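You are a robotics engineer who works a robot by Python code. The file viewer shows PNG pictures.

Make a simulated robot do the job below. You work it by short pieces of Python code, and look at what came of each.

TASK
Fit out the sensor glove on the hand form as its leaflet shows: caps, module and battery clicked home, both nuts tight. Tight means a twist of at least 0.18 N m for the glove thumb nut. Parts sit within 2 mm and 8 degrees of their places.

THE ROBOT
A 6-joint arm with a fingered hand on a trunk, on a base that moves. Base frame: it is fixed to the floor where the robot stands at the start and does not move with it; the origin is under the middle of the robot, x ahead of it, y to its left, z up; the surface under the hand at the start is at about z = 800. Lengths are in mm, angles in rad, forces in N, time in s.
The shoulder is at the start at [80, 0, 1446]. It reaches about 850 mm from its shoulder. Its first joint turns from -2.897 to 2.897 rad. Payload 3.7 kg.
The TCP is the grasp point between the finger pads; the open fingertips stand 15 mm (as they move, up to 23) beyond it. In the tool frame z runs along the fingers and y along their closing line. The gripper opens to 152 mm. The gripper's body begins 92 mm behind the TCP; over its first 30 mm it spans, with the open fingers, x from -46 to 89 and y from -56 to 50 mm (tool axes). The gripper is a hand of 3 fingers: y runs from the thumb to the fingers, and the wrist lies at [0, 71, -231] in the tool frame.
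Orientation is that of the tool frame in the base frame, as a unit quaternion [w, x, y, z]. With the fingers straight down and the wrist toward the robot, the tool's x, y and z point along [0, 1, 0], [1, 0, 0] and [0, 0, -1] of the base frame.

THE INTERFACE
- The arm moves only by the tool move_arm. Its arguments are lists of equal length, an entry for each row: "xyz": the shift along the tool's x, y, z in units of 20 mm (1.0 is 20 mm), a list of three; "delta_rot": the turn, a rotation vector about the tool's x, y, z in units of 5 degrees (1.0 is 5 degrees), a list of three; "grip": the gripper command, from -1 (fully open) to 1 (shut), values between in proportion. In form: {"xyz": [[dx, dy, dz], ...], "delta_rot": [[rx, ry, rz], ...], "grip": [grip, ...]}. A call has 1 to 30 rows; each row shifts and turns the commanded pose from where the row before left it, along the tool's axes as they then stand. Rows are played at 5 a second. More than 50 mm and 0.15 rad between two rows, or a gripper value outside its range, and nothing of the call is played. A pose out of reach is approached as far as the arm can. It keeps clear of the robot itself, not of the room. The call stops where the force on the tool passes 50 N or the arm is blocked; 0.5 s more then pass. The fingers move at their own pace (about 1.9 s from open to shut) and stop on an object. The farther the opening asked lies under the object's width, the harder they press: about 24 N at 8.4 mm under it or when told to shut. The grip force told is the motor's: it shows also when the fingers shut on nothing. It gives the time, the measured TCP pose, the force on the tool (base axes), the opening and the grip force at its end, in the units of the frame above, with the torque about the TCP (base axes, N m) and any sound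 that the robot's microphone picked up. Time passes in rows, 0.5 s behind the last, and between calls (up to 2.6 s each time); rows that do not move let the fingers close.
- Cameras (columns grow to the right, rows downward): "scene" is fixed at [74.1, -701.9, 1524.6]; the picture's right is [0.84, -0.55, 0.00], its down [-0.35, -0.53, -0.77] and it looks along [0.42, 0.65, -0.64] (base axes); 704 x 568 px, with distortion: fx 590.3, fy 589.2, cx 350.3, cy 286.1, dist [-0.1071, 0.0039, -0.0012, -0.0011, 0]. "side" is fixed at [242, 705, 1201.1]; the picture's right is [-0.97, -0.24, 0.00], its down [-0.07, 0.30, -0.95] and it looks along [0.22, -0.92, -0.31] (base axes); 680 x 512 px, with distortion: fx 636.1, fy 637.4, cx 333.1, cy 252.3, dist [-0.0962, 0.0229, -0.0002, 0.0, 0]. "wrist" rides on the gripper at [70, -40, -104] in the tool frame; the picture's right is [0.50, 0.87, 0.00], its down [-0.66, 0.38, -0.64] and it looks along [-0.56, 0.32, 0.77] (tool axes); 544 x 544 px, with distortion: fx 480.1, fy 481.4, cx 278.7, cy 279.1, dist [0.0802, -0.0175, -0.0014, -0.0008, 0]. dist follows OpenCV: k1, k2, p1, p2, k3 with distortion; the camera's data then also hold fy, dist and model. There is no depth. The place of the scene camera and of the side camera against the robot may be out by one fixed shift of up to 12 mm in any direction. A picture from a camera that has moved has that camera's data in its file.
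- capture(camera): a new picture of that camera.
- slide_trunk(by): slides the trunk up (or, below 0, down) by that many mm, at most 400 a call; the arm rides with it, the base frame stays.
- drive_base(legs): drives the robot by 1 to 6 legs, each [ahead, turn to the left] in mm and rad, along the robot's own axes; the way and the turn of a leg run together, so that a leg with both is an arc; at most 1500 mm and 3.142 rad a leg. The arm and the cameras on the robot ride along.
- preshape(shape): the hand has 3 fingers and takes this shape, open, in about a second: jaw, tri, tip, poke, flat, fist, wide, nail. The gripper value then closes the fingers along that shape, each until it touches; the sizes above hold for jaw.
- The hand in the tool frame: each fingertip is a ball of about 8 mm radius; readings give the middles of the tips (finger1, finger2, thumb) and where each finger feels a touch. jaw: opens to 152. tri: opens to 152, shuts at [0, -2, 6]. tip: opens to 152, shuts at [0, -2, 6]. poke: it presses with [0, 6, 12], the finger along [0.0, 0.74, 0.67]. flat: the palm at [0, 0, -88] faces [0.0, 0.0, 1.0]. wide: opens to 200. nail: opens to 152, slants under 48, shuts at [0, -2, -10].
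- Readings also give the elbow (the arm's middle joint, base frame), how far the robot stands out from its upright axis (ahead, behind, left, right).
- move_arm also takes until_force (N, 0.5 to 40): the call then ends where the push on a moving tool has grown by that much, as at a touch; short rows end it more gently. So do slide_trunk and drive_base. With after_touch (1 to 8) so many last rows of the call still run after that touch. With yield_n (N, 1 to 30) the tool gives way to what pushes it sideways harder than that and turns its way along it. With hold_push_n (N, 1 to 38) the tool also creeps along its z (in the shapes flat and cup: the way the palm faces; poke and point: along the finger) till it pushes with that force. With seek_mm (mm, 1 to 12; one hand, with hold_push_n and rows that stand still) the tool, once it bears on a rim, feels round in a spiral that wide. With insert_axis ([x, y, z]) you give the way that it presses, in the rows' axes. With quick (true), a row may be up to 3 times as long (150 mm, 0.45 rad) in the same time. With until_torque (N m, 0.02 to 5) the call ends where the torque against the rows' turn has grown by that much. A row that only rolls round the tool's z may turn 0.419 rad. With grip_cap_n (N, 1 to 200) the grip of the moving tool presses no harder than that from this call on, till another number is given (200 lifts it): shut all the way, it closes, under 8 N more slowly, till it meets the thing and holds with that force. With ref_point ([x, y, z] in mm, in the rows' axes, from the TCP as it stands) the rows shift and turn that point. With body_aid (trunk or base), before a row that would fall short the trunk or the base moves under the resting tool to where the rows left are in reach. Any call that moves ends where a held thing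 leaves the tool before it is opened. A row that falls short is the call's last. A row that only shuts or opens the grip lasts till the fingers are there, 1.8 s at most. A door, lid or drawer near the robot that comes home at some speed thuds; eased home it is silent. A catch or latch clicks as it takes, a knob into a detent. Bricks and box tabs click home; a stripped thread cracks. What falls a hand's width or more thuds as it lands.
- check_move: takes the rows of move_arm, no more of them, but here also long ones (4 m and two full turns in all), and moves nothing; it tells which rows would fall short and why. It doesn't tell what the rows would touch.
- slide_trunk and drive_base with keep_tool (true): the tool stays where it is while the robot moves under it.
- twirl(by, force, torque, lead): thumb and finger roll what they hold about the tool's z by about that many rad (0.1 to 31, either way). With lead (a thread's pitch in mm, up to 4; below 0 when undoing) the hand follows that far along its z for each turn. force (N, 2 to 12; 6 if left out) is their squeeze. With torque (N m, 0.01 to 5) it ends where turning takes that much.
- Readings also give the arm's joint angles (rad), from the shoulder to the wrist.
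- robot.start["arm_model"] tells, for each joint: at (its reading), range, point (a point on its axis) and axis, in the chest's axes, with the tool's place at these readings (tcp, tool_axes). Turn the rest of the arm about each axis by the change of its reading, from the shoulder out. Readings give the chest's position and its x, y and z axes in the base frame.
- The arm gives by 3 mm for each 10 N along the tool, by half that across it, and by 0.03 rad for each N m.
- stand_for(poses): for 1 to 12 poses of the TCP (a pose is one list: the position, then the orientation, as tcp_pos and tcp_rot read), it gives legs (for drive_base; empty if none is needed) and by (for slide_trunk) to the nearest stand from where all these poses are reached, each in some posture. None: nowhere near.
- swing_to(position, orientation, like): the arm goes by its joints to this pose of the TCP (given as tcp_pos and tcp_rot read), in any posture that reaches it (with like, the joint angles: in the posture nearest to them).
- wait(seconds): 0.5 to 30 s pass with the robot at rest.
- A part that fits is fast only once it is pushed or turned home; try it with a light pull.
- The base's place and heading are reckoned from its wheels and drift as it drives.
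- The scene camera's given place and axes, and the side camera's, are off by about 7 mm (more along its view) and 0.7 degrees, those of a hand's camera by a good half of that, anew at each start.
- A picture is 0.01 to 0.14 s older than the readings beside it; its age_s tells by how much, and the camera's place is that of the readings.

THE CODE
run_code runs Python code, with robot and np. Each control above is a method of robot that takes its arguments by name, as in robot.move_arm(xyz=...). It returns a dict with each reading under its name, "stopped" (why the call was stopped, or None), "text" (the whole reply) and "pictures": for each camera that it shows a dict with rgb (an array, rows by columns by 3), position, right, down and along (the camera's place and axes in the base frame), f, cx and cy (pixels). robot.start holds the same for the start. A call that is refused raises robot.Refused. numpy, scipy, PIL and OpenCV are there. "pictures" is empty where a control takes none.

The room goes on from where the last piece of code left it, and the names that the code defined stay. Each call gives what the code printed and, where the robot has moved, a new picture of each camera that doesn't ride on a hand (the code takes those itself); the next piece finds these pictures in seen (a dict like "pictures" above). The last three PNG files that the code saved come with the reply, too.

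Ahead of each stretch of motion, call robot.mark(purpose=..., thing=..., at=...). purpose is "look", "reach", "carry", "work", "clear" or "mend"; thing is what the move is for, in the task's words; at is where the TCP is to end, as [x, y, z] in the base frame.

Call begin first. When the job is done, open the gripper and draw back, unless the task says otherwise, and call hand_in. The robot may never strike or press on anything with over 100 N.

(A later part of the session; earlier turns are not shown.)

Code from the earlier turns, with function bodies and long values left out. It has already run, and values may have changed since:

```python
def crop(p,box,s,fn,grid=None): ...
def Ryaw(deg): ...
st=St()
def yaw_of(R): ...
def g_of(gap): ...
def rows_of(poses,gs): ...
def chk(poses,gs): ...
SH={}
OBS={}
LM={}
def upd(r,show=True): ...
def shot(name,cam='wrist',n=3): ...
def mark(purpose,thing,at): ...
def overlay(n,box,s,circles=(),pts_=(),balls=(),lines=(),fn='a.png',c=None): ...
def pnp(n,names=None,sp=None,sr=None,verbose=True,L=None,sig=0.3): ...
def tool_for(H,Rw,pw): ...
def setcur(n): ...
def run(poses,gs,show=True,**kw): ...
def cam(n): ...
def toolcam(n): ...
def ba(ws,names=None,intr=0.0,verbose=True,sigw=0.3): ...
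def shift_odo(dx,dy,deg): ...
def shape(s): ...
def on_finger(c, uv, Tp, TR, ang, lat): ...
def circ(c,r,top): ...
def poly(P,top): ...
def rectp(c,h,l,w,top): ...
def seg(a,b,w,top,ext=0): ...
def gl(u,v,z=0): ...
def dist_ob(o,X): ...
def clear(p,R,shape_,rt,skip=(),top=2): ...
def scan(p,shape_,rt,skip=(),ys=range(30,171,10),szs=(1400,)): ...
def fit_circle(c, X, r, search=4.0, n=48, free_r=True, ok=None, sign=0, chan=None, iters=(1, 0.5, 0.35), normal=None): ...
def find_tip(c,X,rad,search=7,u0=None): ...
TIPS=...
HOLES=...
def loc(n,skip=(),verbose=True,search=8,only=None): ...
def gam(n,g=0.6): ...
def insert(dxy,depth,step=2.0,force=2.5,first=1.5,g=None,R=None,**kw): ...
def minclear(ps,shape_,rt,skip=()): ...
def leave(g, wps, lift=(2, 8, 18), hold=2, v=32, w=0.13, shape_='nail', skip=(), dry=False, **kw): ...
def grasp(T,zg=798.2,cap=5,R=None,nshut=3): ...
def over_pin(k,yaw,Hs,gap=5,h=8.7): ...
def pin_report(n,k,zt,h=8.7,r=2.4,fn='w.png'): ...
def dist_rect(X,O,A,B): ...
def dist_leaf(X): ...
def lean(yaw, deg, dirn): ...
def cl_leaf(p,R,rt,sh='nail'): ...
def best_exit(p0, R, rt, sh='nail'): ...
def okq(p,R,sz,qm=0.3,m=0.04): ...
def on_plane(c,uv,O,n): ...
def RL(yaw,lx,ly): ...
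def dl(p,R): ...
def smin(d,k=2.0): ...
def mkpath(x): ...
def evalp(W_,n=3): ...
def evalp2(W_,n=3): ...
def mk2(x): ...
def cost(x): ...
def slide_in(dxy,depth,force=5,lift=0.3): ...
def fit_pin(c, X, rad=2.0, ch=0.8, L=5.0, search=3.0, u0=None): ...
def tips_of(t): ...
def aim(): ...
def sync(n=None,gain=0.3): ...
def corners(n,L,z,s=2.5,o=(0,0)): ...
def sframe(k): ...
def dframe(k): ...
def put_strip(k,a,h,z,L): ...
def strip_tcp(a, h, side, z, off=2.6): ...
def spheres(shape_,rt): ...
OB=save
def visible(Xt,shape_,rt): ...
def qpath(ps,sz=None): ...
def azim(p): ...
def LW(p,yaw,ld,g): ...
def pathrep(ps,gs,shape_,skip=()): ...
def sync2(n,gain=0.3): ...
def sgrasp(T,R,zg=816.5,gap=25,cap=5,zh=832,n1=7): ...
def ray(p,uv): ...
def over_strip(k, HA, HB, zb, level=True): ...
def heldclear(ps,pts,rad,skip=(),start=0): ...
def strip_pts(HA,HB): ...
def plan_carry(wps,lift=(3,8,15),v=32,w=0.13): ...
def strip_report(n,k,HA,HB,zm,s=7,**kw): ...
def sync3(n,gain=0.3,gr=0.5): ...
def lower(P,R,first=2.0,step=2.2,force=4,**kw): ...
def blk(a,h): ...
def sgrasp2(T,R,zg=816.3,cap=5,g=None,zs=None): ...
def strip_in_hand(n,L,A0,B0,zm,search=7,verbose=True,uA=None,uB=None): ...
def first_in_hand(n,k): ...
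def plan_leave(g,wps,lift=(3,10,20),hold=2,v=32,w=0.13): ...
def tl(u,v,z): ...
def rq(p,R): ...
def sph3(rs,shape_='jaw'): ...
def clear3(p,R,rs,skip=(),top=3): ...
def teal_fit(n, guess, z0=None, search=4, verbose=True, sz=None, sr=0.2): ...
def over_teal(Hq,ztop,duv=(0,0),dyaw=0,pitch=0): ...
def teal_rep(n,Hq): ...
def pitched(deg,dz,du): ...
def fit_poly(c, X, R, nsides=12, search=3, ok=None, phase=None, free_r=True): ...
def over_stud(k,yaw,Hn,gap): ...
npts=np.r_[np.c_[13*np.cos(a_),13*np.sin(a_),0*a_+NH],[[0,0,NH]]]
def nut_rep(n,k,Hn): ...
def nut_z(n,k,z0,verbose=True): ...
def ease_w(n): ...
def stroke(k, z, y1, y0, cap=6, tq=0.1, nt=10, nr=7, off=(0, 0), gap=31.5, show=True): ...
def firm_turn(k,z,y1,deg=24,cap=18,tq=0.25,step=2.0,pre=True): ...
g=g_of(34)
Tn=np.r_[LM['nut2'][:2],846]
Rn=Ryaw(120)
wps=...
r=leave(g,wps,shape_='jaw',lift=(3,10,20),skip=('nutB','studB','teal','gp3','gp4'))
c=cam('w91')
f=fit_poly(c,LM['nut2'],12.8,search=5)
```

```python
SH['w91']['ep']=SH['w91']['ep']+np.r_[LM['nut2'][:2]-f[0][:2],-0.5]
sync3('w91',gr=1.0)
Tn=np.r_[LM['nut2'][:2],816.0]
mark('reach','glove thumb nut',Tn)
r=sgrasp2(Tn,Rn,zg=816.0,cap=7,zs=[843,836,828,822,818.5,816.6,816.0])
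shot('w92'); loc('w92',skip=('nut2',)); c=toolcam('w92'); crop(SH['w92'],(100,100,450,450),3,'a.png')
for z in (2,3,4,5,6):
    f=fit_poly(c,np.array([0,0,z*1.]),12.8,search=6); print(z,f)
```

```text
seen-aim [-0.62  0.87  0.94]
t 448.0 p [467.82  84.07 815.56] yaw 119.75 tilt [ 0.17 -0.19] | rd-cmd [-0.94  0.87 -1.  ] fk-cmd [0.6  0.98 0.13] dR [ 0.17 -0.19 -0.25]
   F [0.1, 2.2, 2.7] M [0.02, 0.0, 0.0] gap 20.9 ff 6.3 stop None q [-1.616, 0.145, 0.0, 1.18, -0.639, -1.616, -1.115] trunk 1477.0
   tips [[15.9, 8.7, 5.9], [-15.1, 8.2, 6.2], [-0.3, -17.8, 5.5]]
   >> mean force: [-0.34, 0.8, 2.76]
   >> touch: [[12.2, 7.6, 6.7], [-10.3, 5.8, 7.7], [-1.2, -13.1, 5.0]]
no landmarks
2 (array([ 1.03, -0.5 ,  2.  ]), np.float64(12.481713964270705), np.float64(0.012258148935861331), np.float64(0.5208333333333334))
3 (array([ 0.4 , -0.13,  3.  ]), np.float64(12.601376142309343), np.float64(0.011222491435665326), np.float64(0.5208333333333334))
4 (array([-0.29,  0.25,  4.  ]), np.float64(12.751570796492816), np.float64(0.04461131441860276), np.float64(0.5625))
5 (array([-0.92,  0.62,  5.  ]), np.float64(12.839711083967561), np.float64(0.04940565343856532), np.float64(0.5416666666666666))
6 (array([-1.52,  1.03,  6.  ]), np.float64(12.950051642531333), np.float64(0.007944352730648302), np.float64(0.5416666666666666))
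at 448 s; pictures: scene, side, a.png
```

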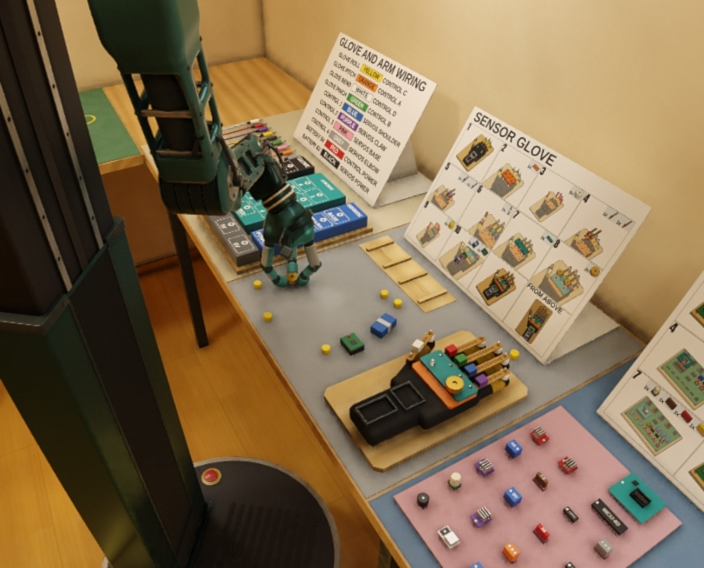

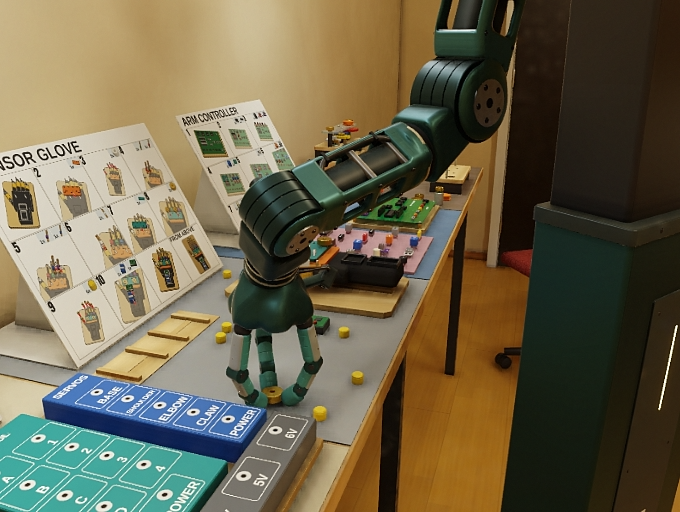

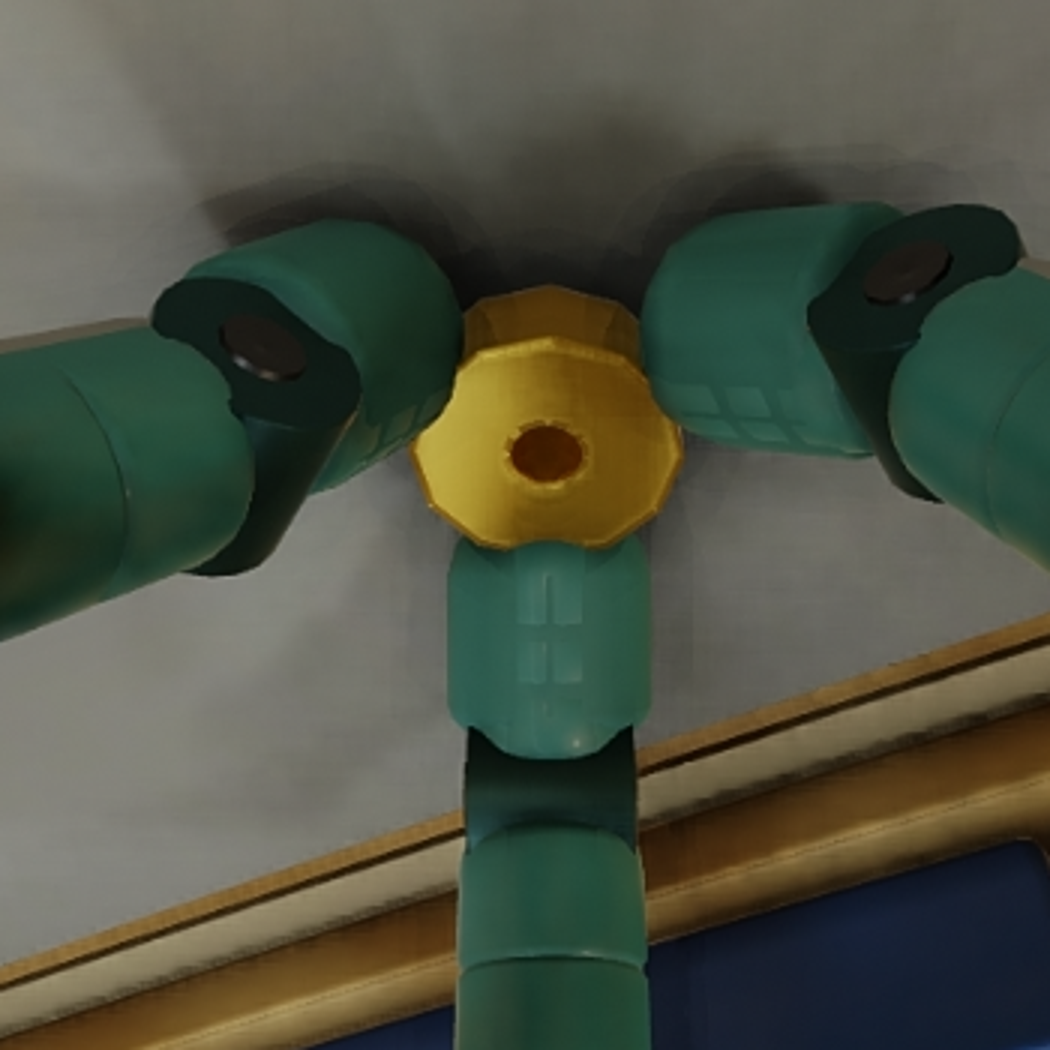

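```python
HOLES.pop('nut2',None); OB.pop('nut2')
sync3('w92')
Hn=np.array([0.3,-0.05,3.2])
P,R=over_stud('studA',137,Hn,4.5)
wps=[(np.array((474,20,862.)),Ryaw(122),1),(np.array((500,-180,904.)),Ryaw(132),1),(P+[-1,8,9],Ryaw(136.5),1),(P,R,1)]
ps,gs=plan_carry(wps,lift=(2,8,18),v=32); t=chk(ps,gs).split('\n')[0]; print(t,len(ps)); cl=[clear(p,R_,'jaw',18.5,top=1)[0] for p,R_ in ps]; print(cl); hc=heldclear(ps,npts+Hn,0); print(hc)
if t.startswith('every') and min(hc[3:])[0]>3 and min(cl[3:])[0]>3:
    mark('carry','glove thumb nut',P)
    r=run(ps,gs)
    shot('w93'); loc('w93',skip=('studA',))
    f=fit_poly(toolcam('w93'),Hn,12.8); print(f)
    overlay('w93',(0,0,544,544),2,pts_=[LM[k] for k in TIPS],fn='b.png'); nut_rep('w93','studA',Hn)
```

```text
seen-aim [-0.4   1.2  -0.05]
every row is in reach 17
[(19.9, 'bluebox'), (21.1, 'bluebox'), (25.1, 'bluebox'), (35.1, 'bluebox'), (57.3, 'bluebox'), (67.6, 'cap4'), (77.3, 'cap4'), (73.2, 'mod'), (64.3, 'mod'), (62.8, 'batt'), (68.8, 'batt'), (50.8, 'b_white'), (30.0, 'b_white'), (19.8, 'b_white'), (17.4, 'studA'), (15.9, 'studA'), (12.0, 'studA')]
[(46.5, 'cap5'), (46.5, 'cap5'), (47.0, 'cap5'), (52.0, 'cap5'), (67.2, 'cap5'), (80.9, 'cap4'), (88.9, 'cap4'), (78.5, 'mod'), (65.8, 'mod'), (64.9, 'mod'), (68.4, 'batt'), (64.7, 'b_white'), (38.2, 'b_white'), (20.2, 'b_white'), (17.9, 'studA'), (13.6, 'studA'), (4.5, 'studA')]
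t 451.9 p [ 512.31 -272.73  893.46] yaw 136.80 tilt [-0.15  0.06] | rd-cmd [-1.02 -1.1  -1.57] fk-cmd [-1.68 -0.53  0.96] dR [-0.15  0.06 -0.2 ]
   F [0.4, 0.9, 0.2] M [0.01, 0.03, 0.02] gap 21.5 ff 7.0 stop None q [-0.269, -0.126, 0.0, 1.796, -0.237, -1.009, -2.772] trunk 1477.1
   tips [[15.9, 8.7, 5.9], [-15.1, 8.2, 6.2], [-0.3, -17.8, 5.5]]
   >> touch: [[11.2, 7.7, 5.9], [-10.9, 5.9, 5.6], [-0.5, -13.2, 6.1]]
w93 pose [ 511.63 -272.94  894.13] yaw 136.82 d [-0.69 -0.22  0.67] [ 0.03 -0.03  0.02] | ep-cmd [-2.03 -1.03  0.36] rms 0.14 []
   used ['thumbtip', 'thumbbase']
(array([-0.01,  0.29,  3.2 ]), np.float64(12.739279216861831), np.float64(-0.005820078896459255), np.float64(0.4791666666666667))
nut bottom - stud top [-2.04 -1.06  4.86]
at 452 s; pictures: scene, side, b.png, a.png
```

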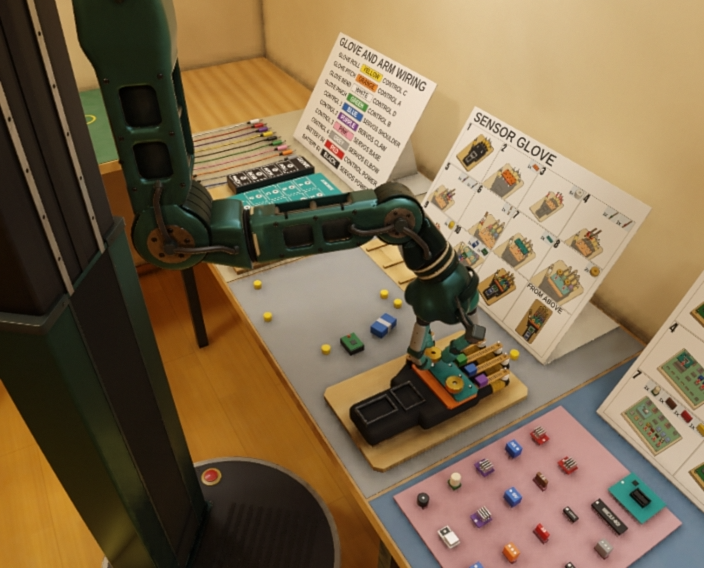

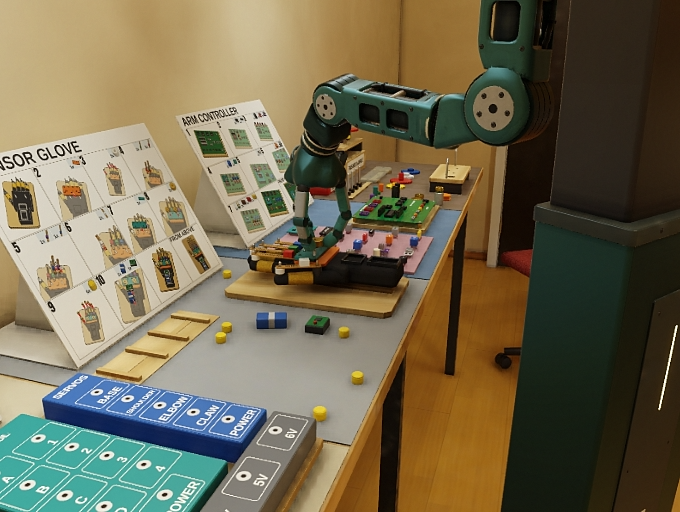

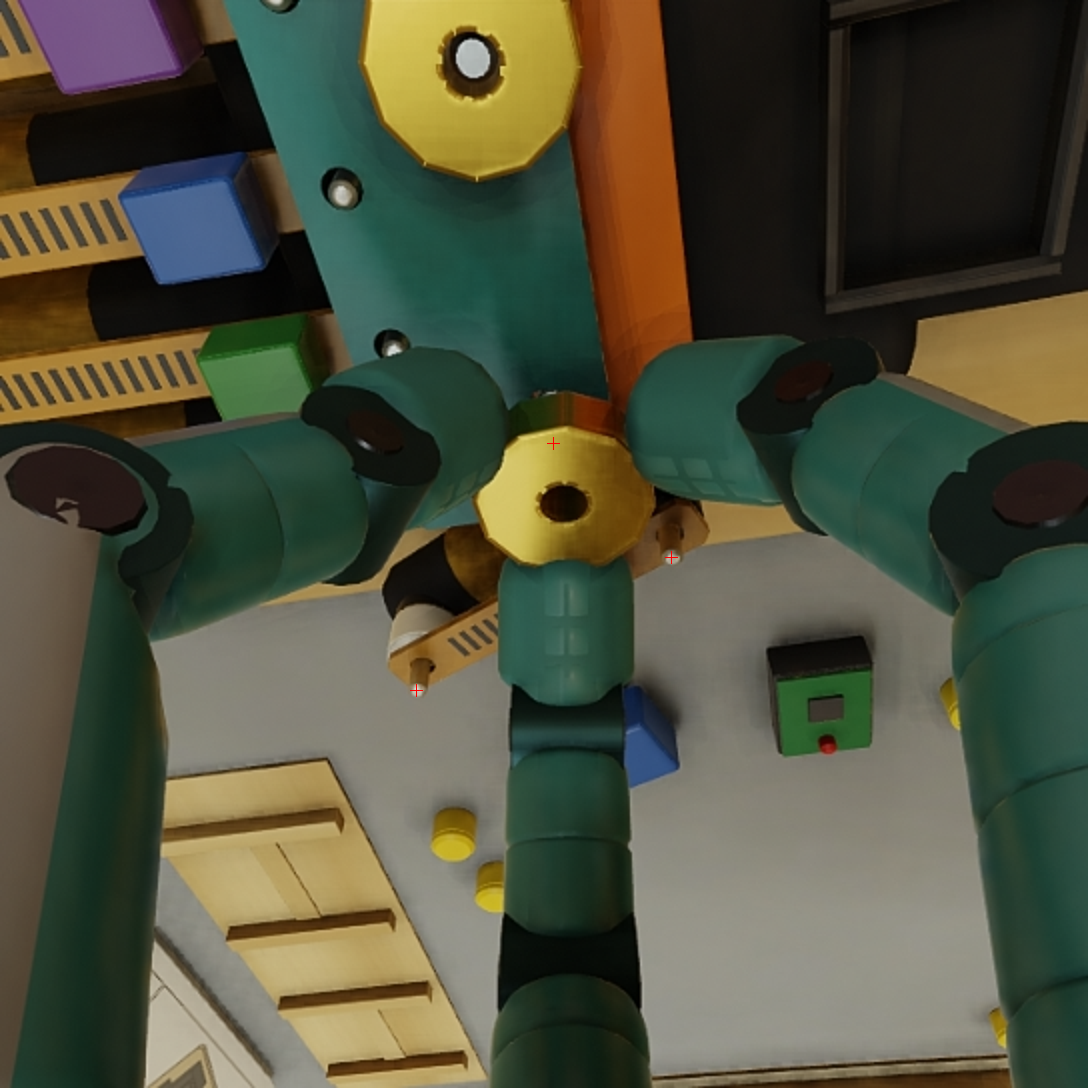

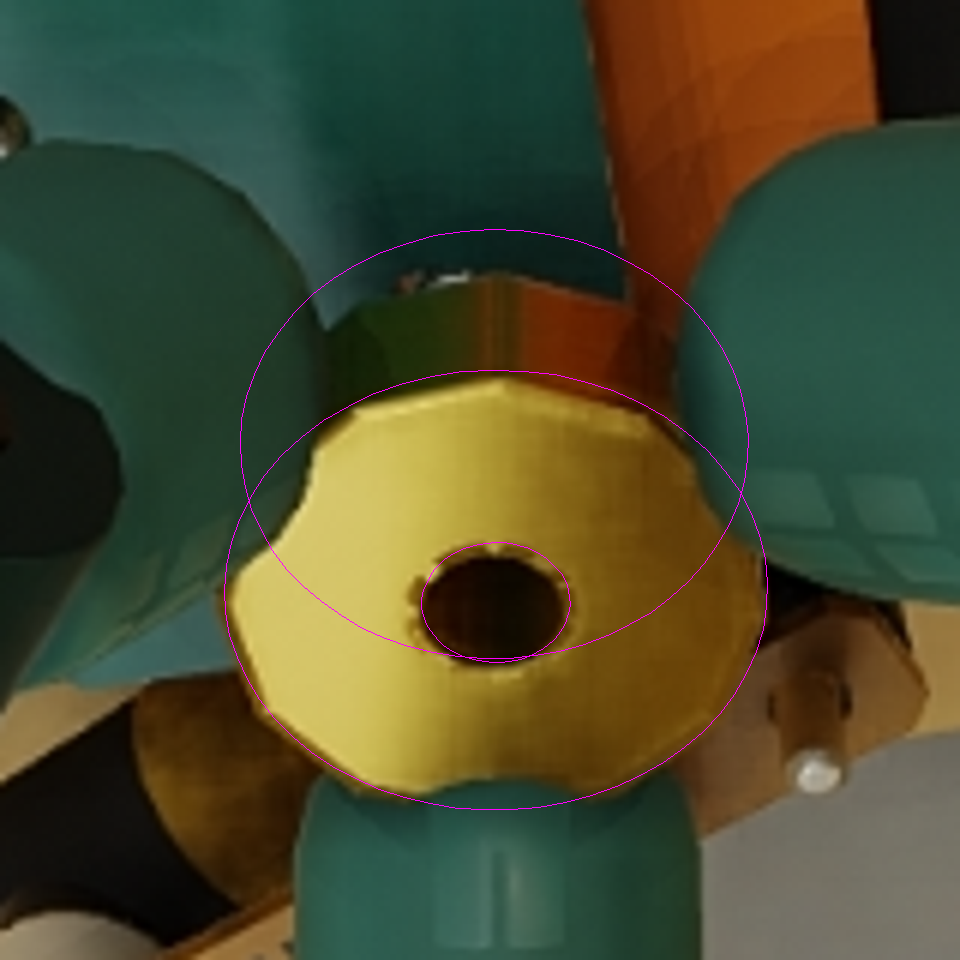

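```python
c=cam('w93'); f=fit_circle(c,LM['studB'],2.0,search=4); print(f)
OBS['studB']['w93']=tuple(f[0]); SH['w93'].pop('ep'); SH['w93'].pop('eR'); pnp('w93',names=['studB','thumbtip','thumbbase'],sp=0.7)
Hn=np.array([0.1,0.1,3.2]); nut_rep('w93','studA',Hn)
sync3('w93')
P,R=over_stud('studA',137,Hn,0); print(P-st.cp)
mark('carry','glove thumb nut',P-[0,0,5])
ps=[(P+[0,0,dz],R) for dz in (3.0,1.4,0,-1.3,-2.6,-3.9,-5.2,-6.4)]
r=run(ps,[1]*len(ps),until_force=3.5)
shot('w94'); loc('w94',skip=('studA',)); nut_rep('w94','studA',Hn); nut_z('w94','studA',880.5)
```

```text
(array([236.03,  28.95]), array([ 510.11, -326.22,  873.74]), np.float64(2.019663242436146), np.float64(1.0))
w93 pose [ 511.66 -272.71  893.92] yaw 136.81 d [-0.65  0.02  0.46] [ 0.01 -0.04  0.01] | ep-cmd [-2.   -0.8   0.15] rms 0.18 []
nut bottom - stud top [-1.97 -0.58  4.65]
seen-aim [-2.56 -0.61  0.3 ]
[ 0.18  0.12 -4.44]
t 454.0 p [ 514.25 -271.7   883.95] yaw 137.42 tilt [-0.21 -0.09] | rd-cmd [0.52 0.03 1.53] fk-cmd [0.72 0.89 0.63] dR [-0.21 -0.09  0.42]
   F [-1.1, -2.4, 0.5] M [0.0, -0.02, 0.0] gap 21.6 ff 6.7 stop None q [-0.276, -0.12, 0.0, 1.749, -0.244, -0.969, -2.761] trunk 1476.7
   tips [[16.7, 9.6, 6.4], [-15.1, 8.2, 6.2], [-0.3, -17.8, 5.5]]
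   >> touch: [[11.1, 6.5, 5.6], [-10.6, 4.4, 6.1], [-0.9, -12.3, 6.1]]
w94 pose [ 513.71 -272.14  883.89] yaw 137.36 d [-0.54 -0.44 -0.05] [-0.02  0.04 -0.06] | ep-cmd [0.08 0.02 1.03] rms 0.15 []
   used ['thumbtip', 'thumbbase']
nut bottom - stud top [ 0.1  -0.04 -5.37]
w94 nut top z 880.52 side off [-0.23  0.05] R 12.84 phase deg 16.0 sup 0.58
at 454 s; pictures: scene, side, a.png
```

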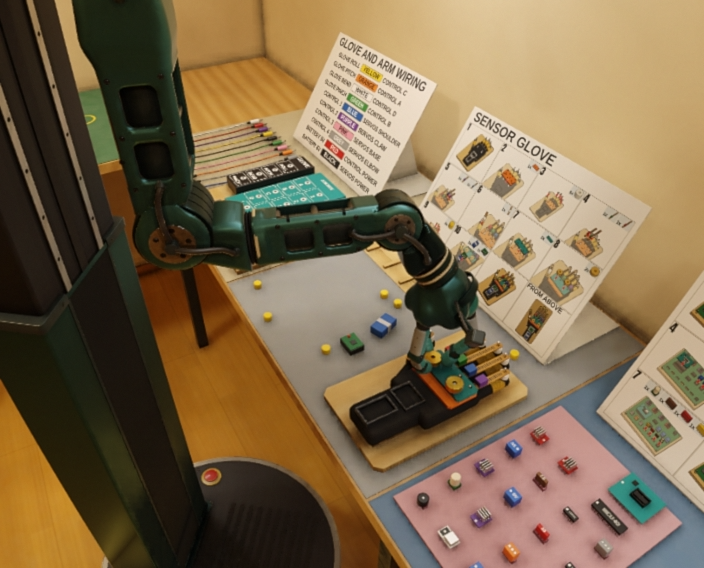

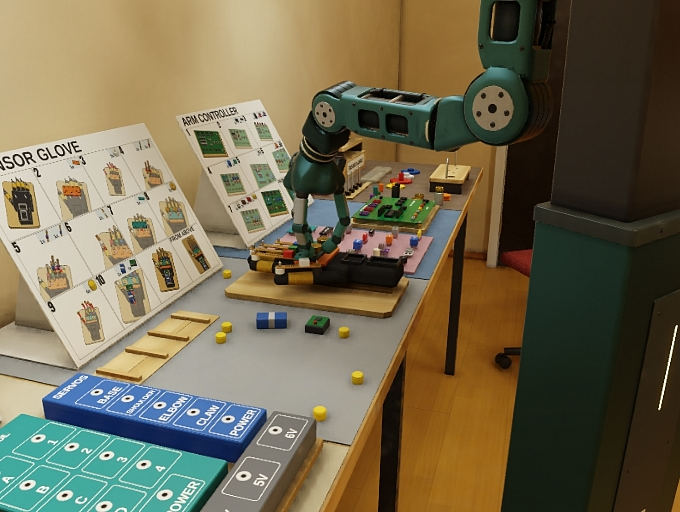

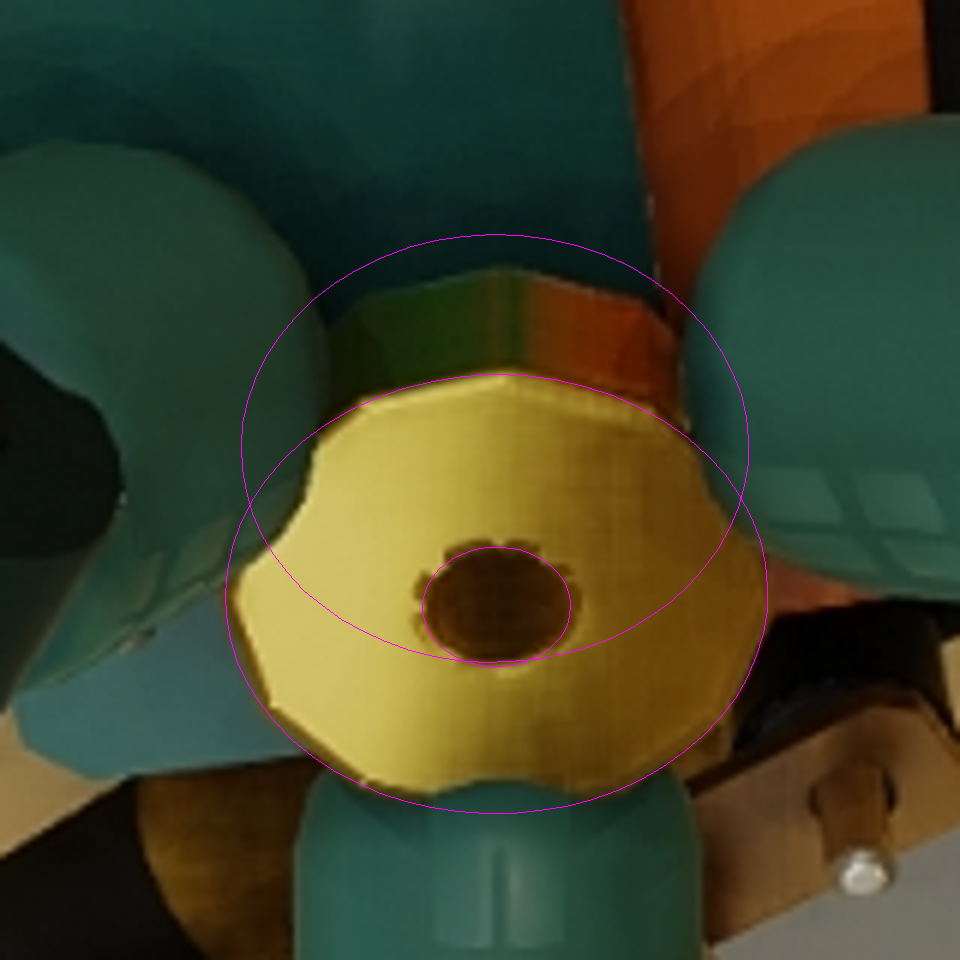

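```python
for z in (883,881,880.2):
    print(z,[min(clear(np.r_[LM['studA'][:2],z],Ryaw(y),'jaw',r_,skip=('studA','teal','gp1','gp2','gp3','gp4'),top=1)[0] for y in range(36,140,4)) for r_ in (18,22.7,23.7)])
sync3('w94',gr=0.8)
P=np.r_[LM['studA'][:2],882.3]
ys=137+ease_w(15)*(38-137); p0=st.cp.copy()
ps=[(p0+(P-p0)*min(1,(i+1)/4),Ryaw(y)) for i,y in enumerate(ys)]
mark('work','glove thumb nut',P)
r=run(ps,[1]*len(ps),until_torque=0.12)
shot('w95'); loc('w95',skip=('studA',)); nut_z('w95','studA',880.3)
```

```text
883 [(5.6, 'nutB'), (1.7, 'nutB'), (1.0, 'nutB')]
881 [(4.6, 'nutB'), (0.5, 'nutB'), (-0.3, 'nutB')]
880.2 [(3.9, 'nutB'), (0.1, 'nutB'), (-0.8, 'nutB')]
seen-aim [-0.59 -0.21  0.86]
t 457.5 p [ 514.18 -272.38  883.7 ] yaw 37.92 tilt [0.41 0.05] | rd-cmd [ 1.06 -0.27  0.6 ] fk-cmd [ 0.32 -0.16  2.2 ] dR [ 0.41  0.05 -0.08]
   F [1.6, 0.9, 2.8] M [0.03, -0.05, 0.02] gap 20.8 ff 6.9 stop None q [-0.382, 0.187, 0.0, 1.388, -0.607, -1.937, -1.11] trunk 1478.0
   tips [[16.7, 9.6, 6.4], [-15.1, 8.2, 6.2], [-0.3, -17.8, 5.5]]
   >> touch: [[10.9, 7.4, 7.1], [-10.4, 4.9, 6.6], [-0.6, -12.1, 5.9]]
w95 pose [ 513.67 -272.98  882.73] yaw 38.12 d [-0.51 -0.6  -0.97] [ 0.04 -0.04  0.2 ] | ep-cmd [ 0.18 -0.82  0.43] rms 0.15 []
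   used ['f1', 'f2', 'f4', 'thumbbase']
w95 nut top z 880.71 side off [-0.08 -0.21] R 12.90 phase deg 8.6 sup 0.67
at 457 s; pictures: scene, side
```

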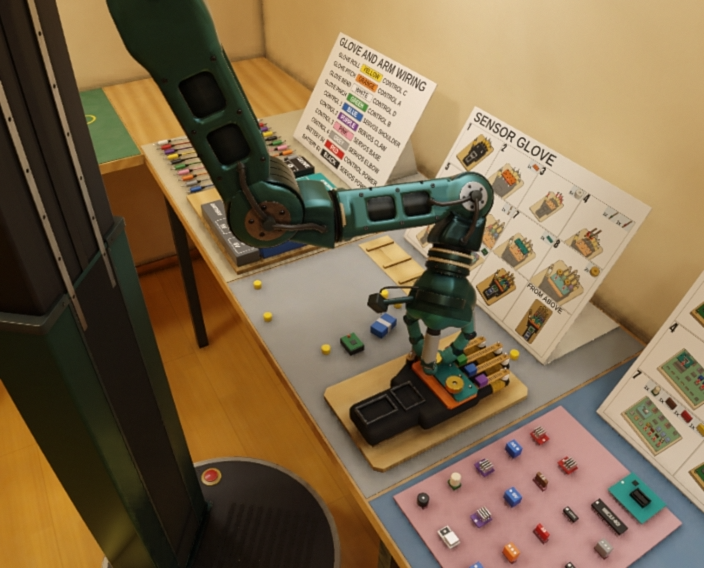

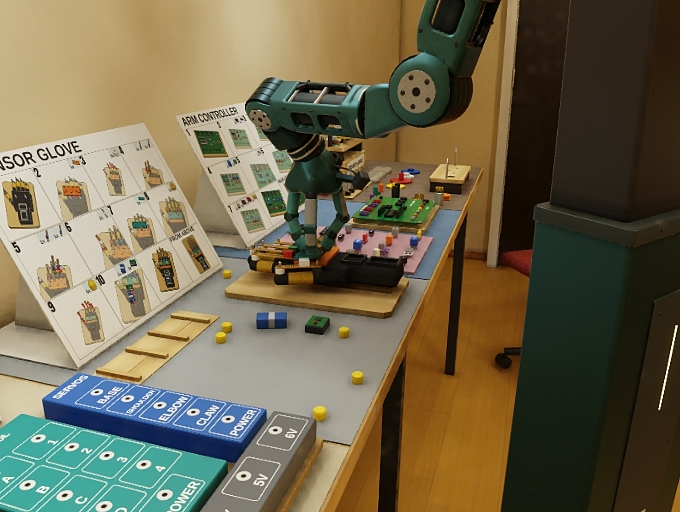

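```python
sync3('w95',gr=0.0); st.cR=Ryaw(38)
mark('work','glove thumb nut',np.r_[LM['studA'][:2],881])
zt=880.5
for i in range(8):
    z=max(881.0,zt+2.6)
    r,early=stroke('studA',z,137,38,cap=5,gap=30.5,tq=0.11,show=False)
    n='wm%d'%i; shot(n,n=1); loc(n,skip=('studA',),verbose=False)
    print(i,r['time'],'F',r['force'],'M',r['moment'],'gap',r['finger_gap'],r['finger_force'],'ep',SH[n]['ep'],end=' '); zz=nut_z(n,'studA',zt-0.25); zt=0.5*(zt-0.25)+0.5*zz
    if early or r['moment'][2]>0.085 or (i==3 and zz>880.2): break
crop(SH[n],(100,100,450,450),3,'a.png')
```

```text
seen-aim [-0.13 -0.98  0.44]
0 463.6 F [-2.8, 0.7, -0.2] M [0.01, -0.01, 0.01] gap 22.9 5.1 ep [ 513.19 -272.29  882.8 ] wm0 nut top z 880.74 side off [-0.07 -0.17] R 12.87 phase deg 3.0 sup 0.69
1 469.7 F [0.2, 0.0, 0.2] M [0.04, -0.01, 0.0] gap 21.4 4.8 ep [ 513.18 -271.69  882.87] wm1 nut top z 880.44 side off [-0.14 -0.36] R 12.88 phase deg 27.4 sup 0.69
2 476.6 F [1.3, -1.0, -1.7] M [-0.01, 0.02, -0.01] gap 20.0 4.8 ep [ 513.41 -273.    882.54] wm2 nut top z 880.22 side off [-0.12 -0.32] R 12.88 phase deg 21.0 sup 0.71
3 482.4 F [1.8, -2.1, 0.4] M [0.0, -0.01, 0.03] gap 19.2 3.8 ep [ 513.74 -272.7   882.72] wm3 nut top z 879.45 side off [0.   0.01] R 12.96 phase deg 17.4 sup 0.65
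4 488.6 F [-0.2, -3.8, 0.2] M [-0.02, -0.02, 0.03] gap 22.5 4.8 ep [ 513.73 -273.    881.96] wm4 nut top z 879.55 side off [-0.13 -0.34] R 12.90 phase deg 9.5 sup 0.65
5 494.7 F [0.2, -0.5, 1.0] M [0.01, 0.01, 0.05] gap 22.2 5.4 ep [ 514.2  -273.06  881.64] wm5 nut top z 879.34 side off [-0.12 -0.31] R 12.91 phase deg 2.5 sup 0.65
6 500.6 F [2.4, 0.1, 0.4] M [-0.01, -0.03, 0.05] gap 22.5 4.0 ep [ 513.29 -272.32  882.22] wm6 nut top z 879.16 side off [-0.16 -0.42] R 12.87 phase deg 26.4 sup 0.67
7 506.9 F [1.4, 1.3, 1.1] M [0.03, -0.01, 0.03] gap 22.1 3.6 ep [ 513.38 -272.74  881.56] wm7 nut top z 878.79 side off [-0.08 -0.21] R 12.88 phase deg 22.4 sup 0.65
at 507 s; pictures: scene, side, a.png
```

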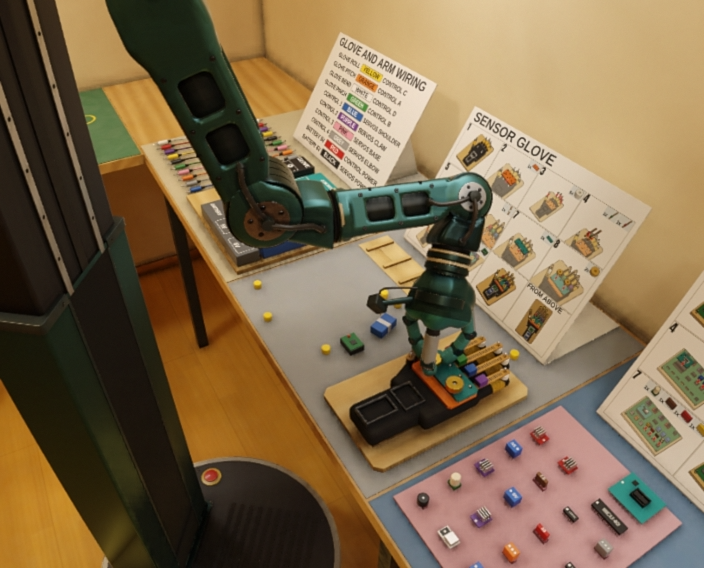

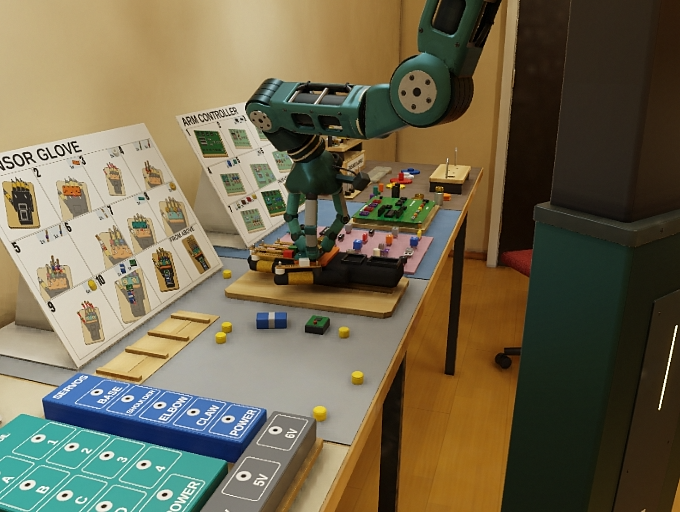

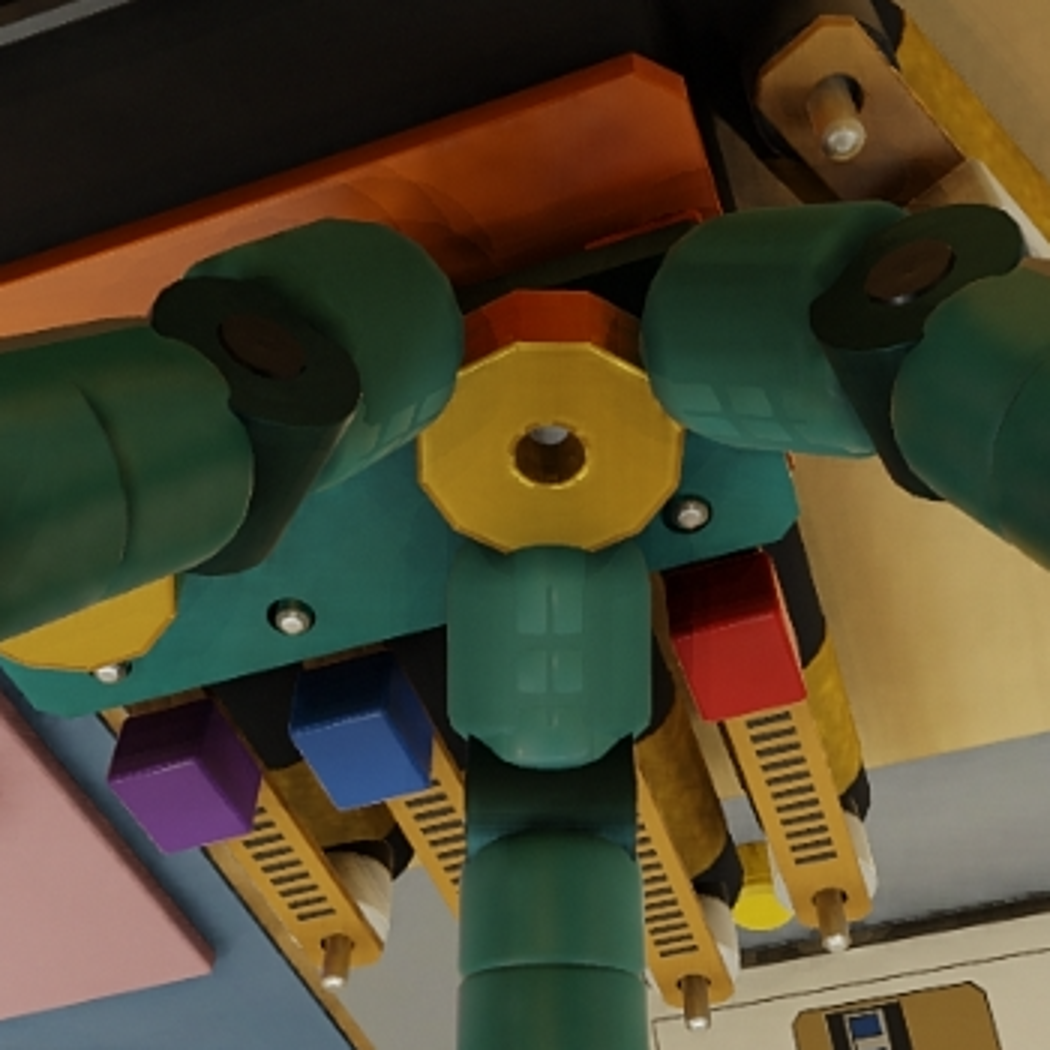

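```python
mark('work','glove thumb nut',np.r_[LM['studA'][:2],880.5])
for i in range(8,17):
    z=max(880.5,zt+2.6)
    r,early=stroke('studA',z,137,38,cap=6,gap=30.5,tq=0.12,show=False)
    n='wm%d'%i; shot(n,n=1); loc(n,skip=('studA',),verbose=False)
    print(i,r['time'],'F',r['force'],'M',r['moment'],'gap',r['finger_gap'],r['finger_force'],'ep',SH[n]['ep'],end=' '); zz=nut_z(n,'studA',zt-0.25); zt=0.5*(zt-0.25)+0.5*zz
    if early or (r['moment'][2]>0.09 and zt<877.4): break
crop(SH[n],(100,100,450,450),3,'a.png')
```

```text
8 513.4 F [-0.4, -0.6, -0.3] M [0.0, -0.01, 0.01] gap 21.5 5.7 ep [ 513.31 -272.79  880.53] wm8 nut top z 878.53 side off [-0.11 -0.28] R 12.90 phase deg 15.2 sup 0.65
9 519.4 F [-0.7, -0.3, 0.1] M [-0.02, 0.0, 0.04] gap 19.3 4.3 ep [ 512.89 -272.69  881.09] wm9 nut top z 878.37 side off [-0.14 -0.37] R 12.88 phase deg 9.6 sup 0.69
10 525.8 F [1.2, -0.5, 2.1] M [0.02, 0.0, 0.0] gap 22.5 4.5 ep [ 513.64 -272.44  881.07] wm10 nut top z 878.15 side off [-0.12 -0.3 ] R 12.90 phase deg 4.9 sup 0.67
11 531.6 F [2.0, -0.5, 2.4] M [-0.01, -0.06, 0.04] gap 22.4 4.7 ep [ 514.2  -272.79  879.74] wm11 nut top z 877.57 side off [-0.03 -0.07] R 12.86 phase deg 29.0 sup 0.67
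12 537.7 F [2.2, -1.0, 0.4] M [0.0, -0.01, 0.04] gap 22.9 6.4 ep [ 513.72 -272.35  879.26] wm12 nut top z 877.68 side off [-0.13 -0.33] R 12.86 phase deg 22.1 sup 0.69
13 543.8 F [3.9, 0.6, -0.2] M [-0.01, -0.02, 0.03] gap 21.8 6.0 ep [ 514.03 -272.23  880.19] wm13 nut top z 877.48 side off [-0.18 -0.45] R 12.88 phase deg 15.3 sup 0.60
14 552.2 F [1.4, -1.5, 0.5] M [-0.04, 0.01, 0.06] gap 22.1 6.0 ep [ 513.1  -271.88  879.82] wm14 nut top z 876.84 side off [0.21 0.53] R 12.93 phase deg 9.3 sup 0.58
15 558.3 F [2.7, 0.0, 0.7] M [0.01, 0.03, 0.07] gap 22.3 6.4 ep [ 513.89 -272.53  880.19] wm15 nut top z 877.13 side off [-0.08 -0.22] R 12.89 phase deg 29.6 sup 0.67
16 564.4 F [1.5, 1.7, 0.8] M [0.01, 0.02, 0.14] gap 21.5 5.8 ep [ 514.21 -272.44  880.84] wm16 nut top z 877.09 side off [-0.11 -0.27] R 12.90 phase deg 23.7 sup 0.62
at 564 s; pictures: scene, side, a.png
```

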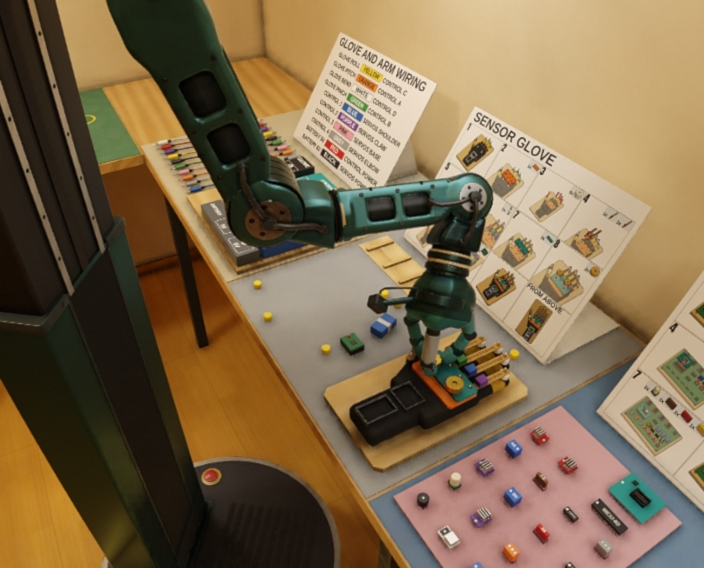

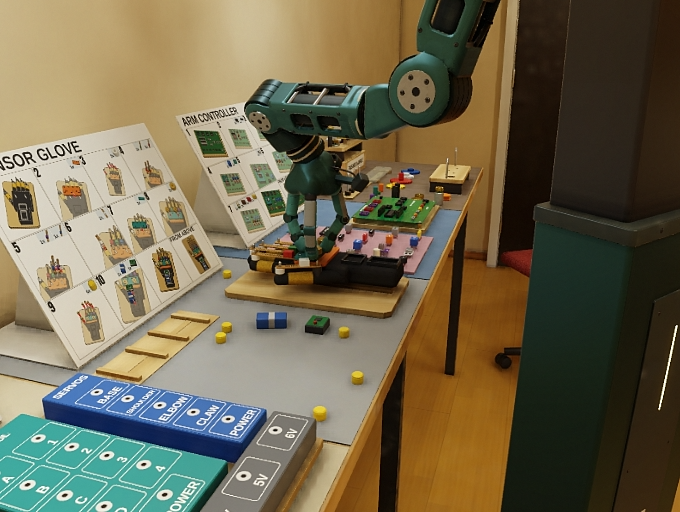

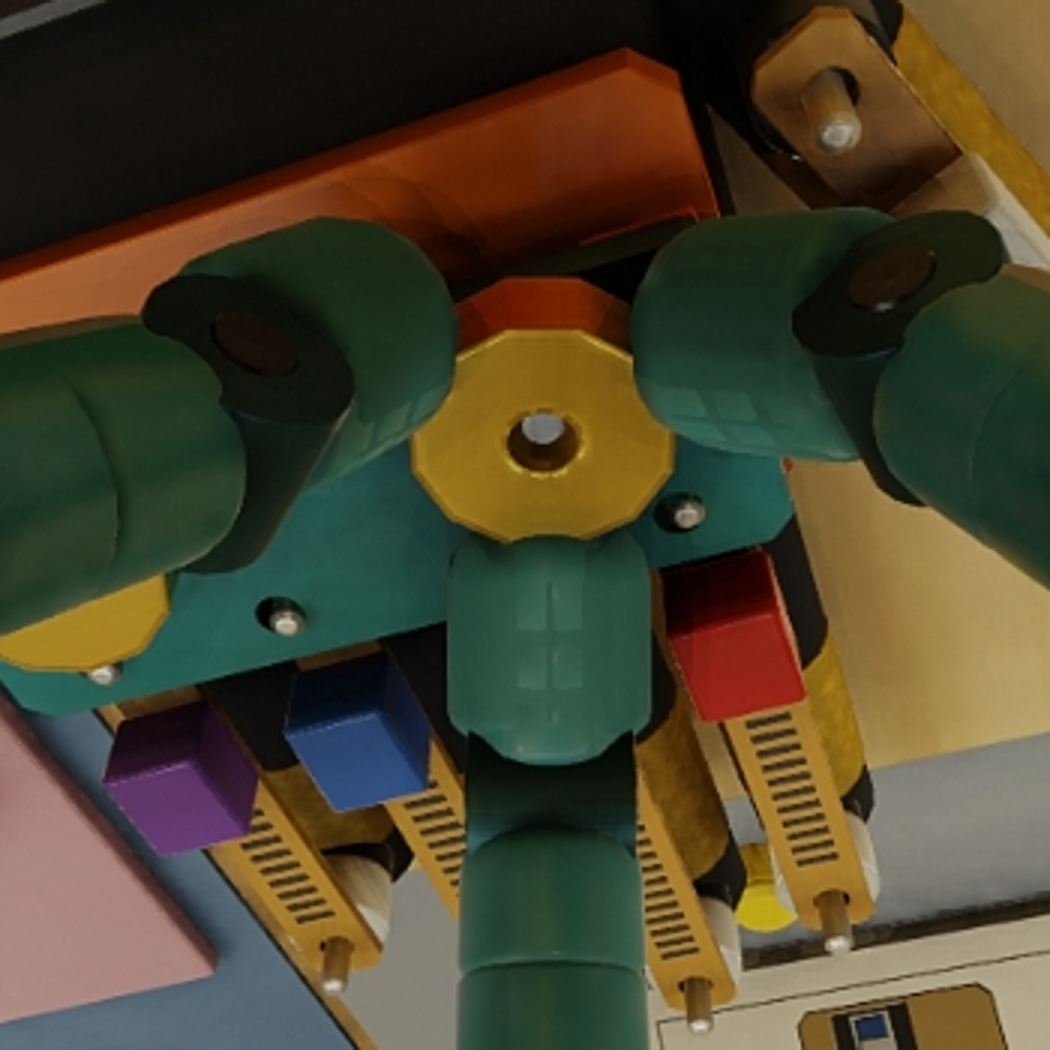

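```python
P=np.r_[LM['studA'][:2],880.5]; g=g_of(30.5)
ps=[(P,Ryaw(38))]+[(P,Ryaw(38+t*(116-38))) for t in ease_w(6)]+[(P,Ryaw(116))]; gs=[g]*len(ps)
ps+=[ps[-1]]*4; gs+=[1]*4
rows=rows_of(ps,gs)
for i in range(len(ps)):
    rows['xyz'][i]=[0,0,0]; rows['delta_rot'][i][:2]=[0,0]
    if abs(rows['delta_rot'][i][2])<1e-6: rows['delta_rot'][i][2]=0
mark('work','glove thumb nut',P)
upd(robot.move_arm(**rows,grip_cap_n=18)); st.cp,st.cR,st.g=P,Ryaw(116),1.0
r=firm_turn('studA',880.5,116,deg=75,step=2.5,pre=False,tq=0.25)
shot('w96'); loc('w96',skip=('studA',)); nut_z('w96','studA',876.8); crop(SH['w96'],(100,100,450,450),3,'a.png')
```

```text
t 568.4 p [ 513.05 -272.07  879.73] yaw 115.50 tilt [-0.02  0.11] | rd-cmd [-1.04 -0.14 -1.1 ] fk-cmd [ 0.15  0.33 -0.44] dR [ 0.05  0.11 77.5 ]
   F [-0.1, -1.6, 0.7] M [0.0, -0.01, 0.02] gap 21.8 ff 17.7 stop None q [-0.358, -0.08, 0.0, 1.696, -0.52, -1.133, -2.26] trunk 1476.7
   tips [[14.5, 9.1, 6.7], [-14.8, 8.4, 5.3], [-0.8, -18.3, 5.3]]
   >> mean force: [0.28, -0.27, -0.02]
   >> touch: [[10.2, 6.0, 5.7], [-9.9, 7.5, 4.0], [-0.3, -13.4, 4.3]]
t 572.8 p [ 512.32 -272.35  879.84] yaw 92.93 tilt [ 0.   -0.11] | rd-cmd [-1.24 -0.04 -1.1 ] fk-cmd [-1.11 -0.32 -0.23] dR [-0.05 -0.11 51.93]
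   F [-0.9, -0.6, -0.3] M [0.02, -0.05, 0.2] gap 21.9 ff 18.8 stop stopped in row 10: the torque grew by the amount asked; the commanded pose is now the measured one q [-0.408, -0.017, 0.0, 1.627, -0.663, -1.375, -1.869] trunk 1477.2
   tips [[13.3, 8.1, 5.2], [-16.2, 8.9, 5.9], [-0.8, -18.3, 5.3]]
   >> touch: [[9.3, 6.7, 4.7], [-13.0, 6.8, 6.2], [-1.3, -12.4, 5.2]]
   >> stopped in row 10: the torque grew by the amount asked; the commanded pose is now the measured one
   (resync)
w96 pose [ 512.25 -272.18  878.94] yaw 93.00 d [-0.06  0.17 -0.9 ] [-0.05 -0.01  0.08] | ep-cmd [-0.06  0.17 -0.9 ] rms 0.15 []
   used ['f1', 'thumbtip']
w96 nut top z 876.59 side off [ 0.16 -0.25] R 12.73 phase deg 13.7 sup 0.46
at 573 s; pictures: scene, side, a.png
```

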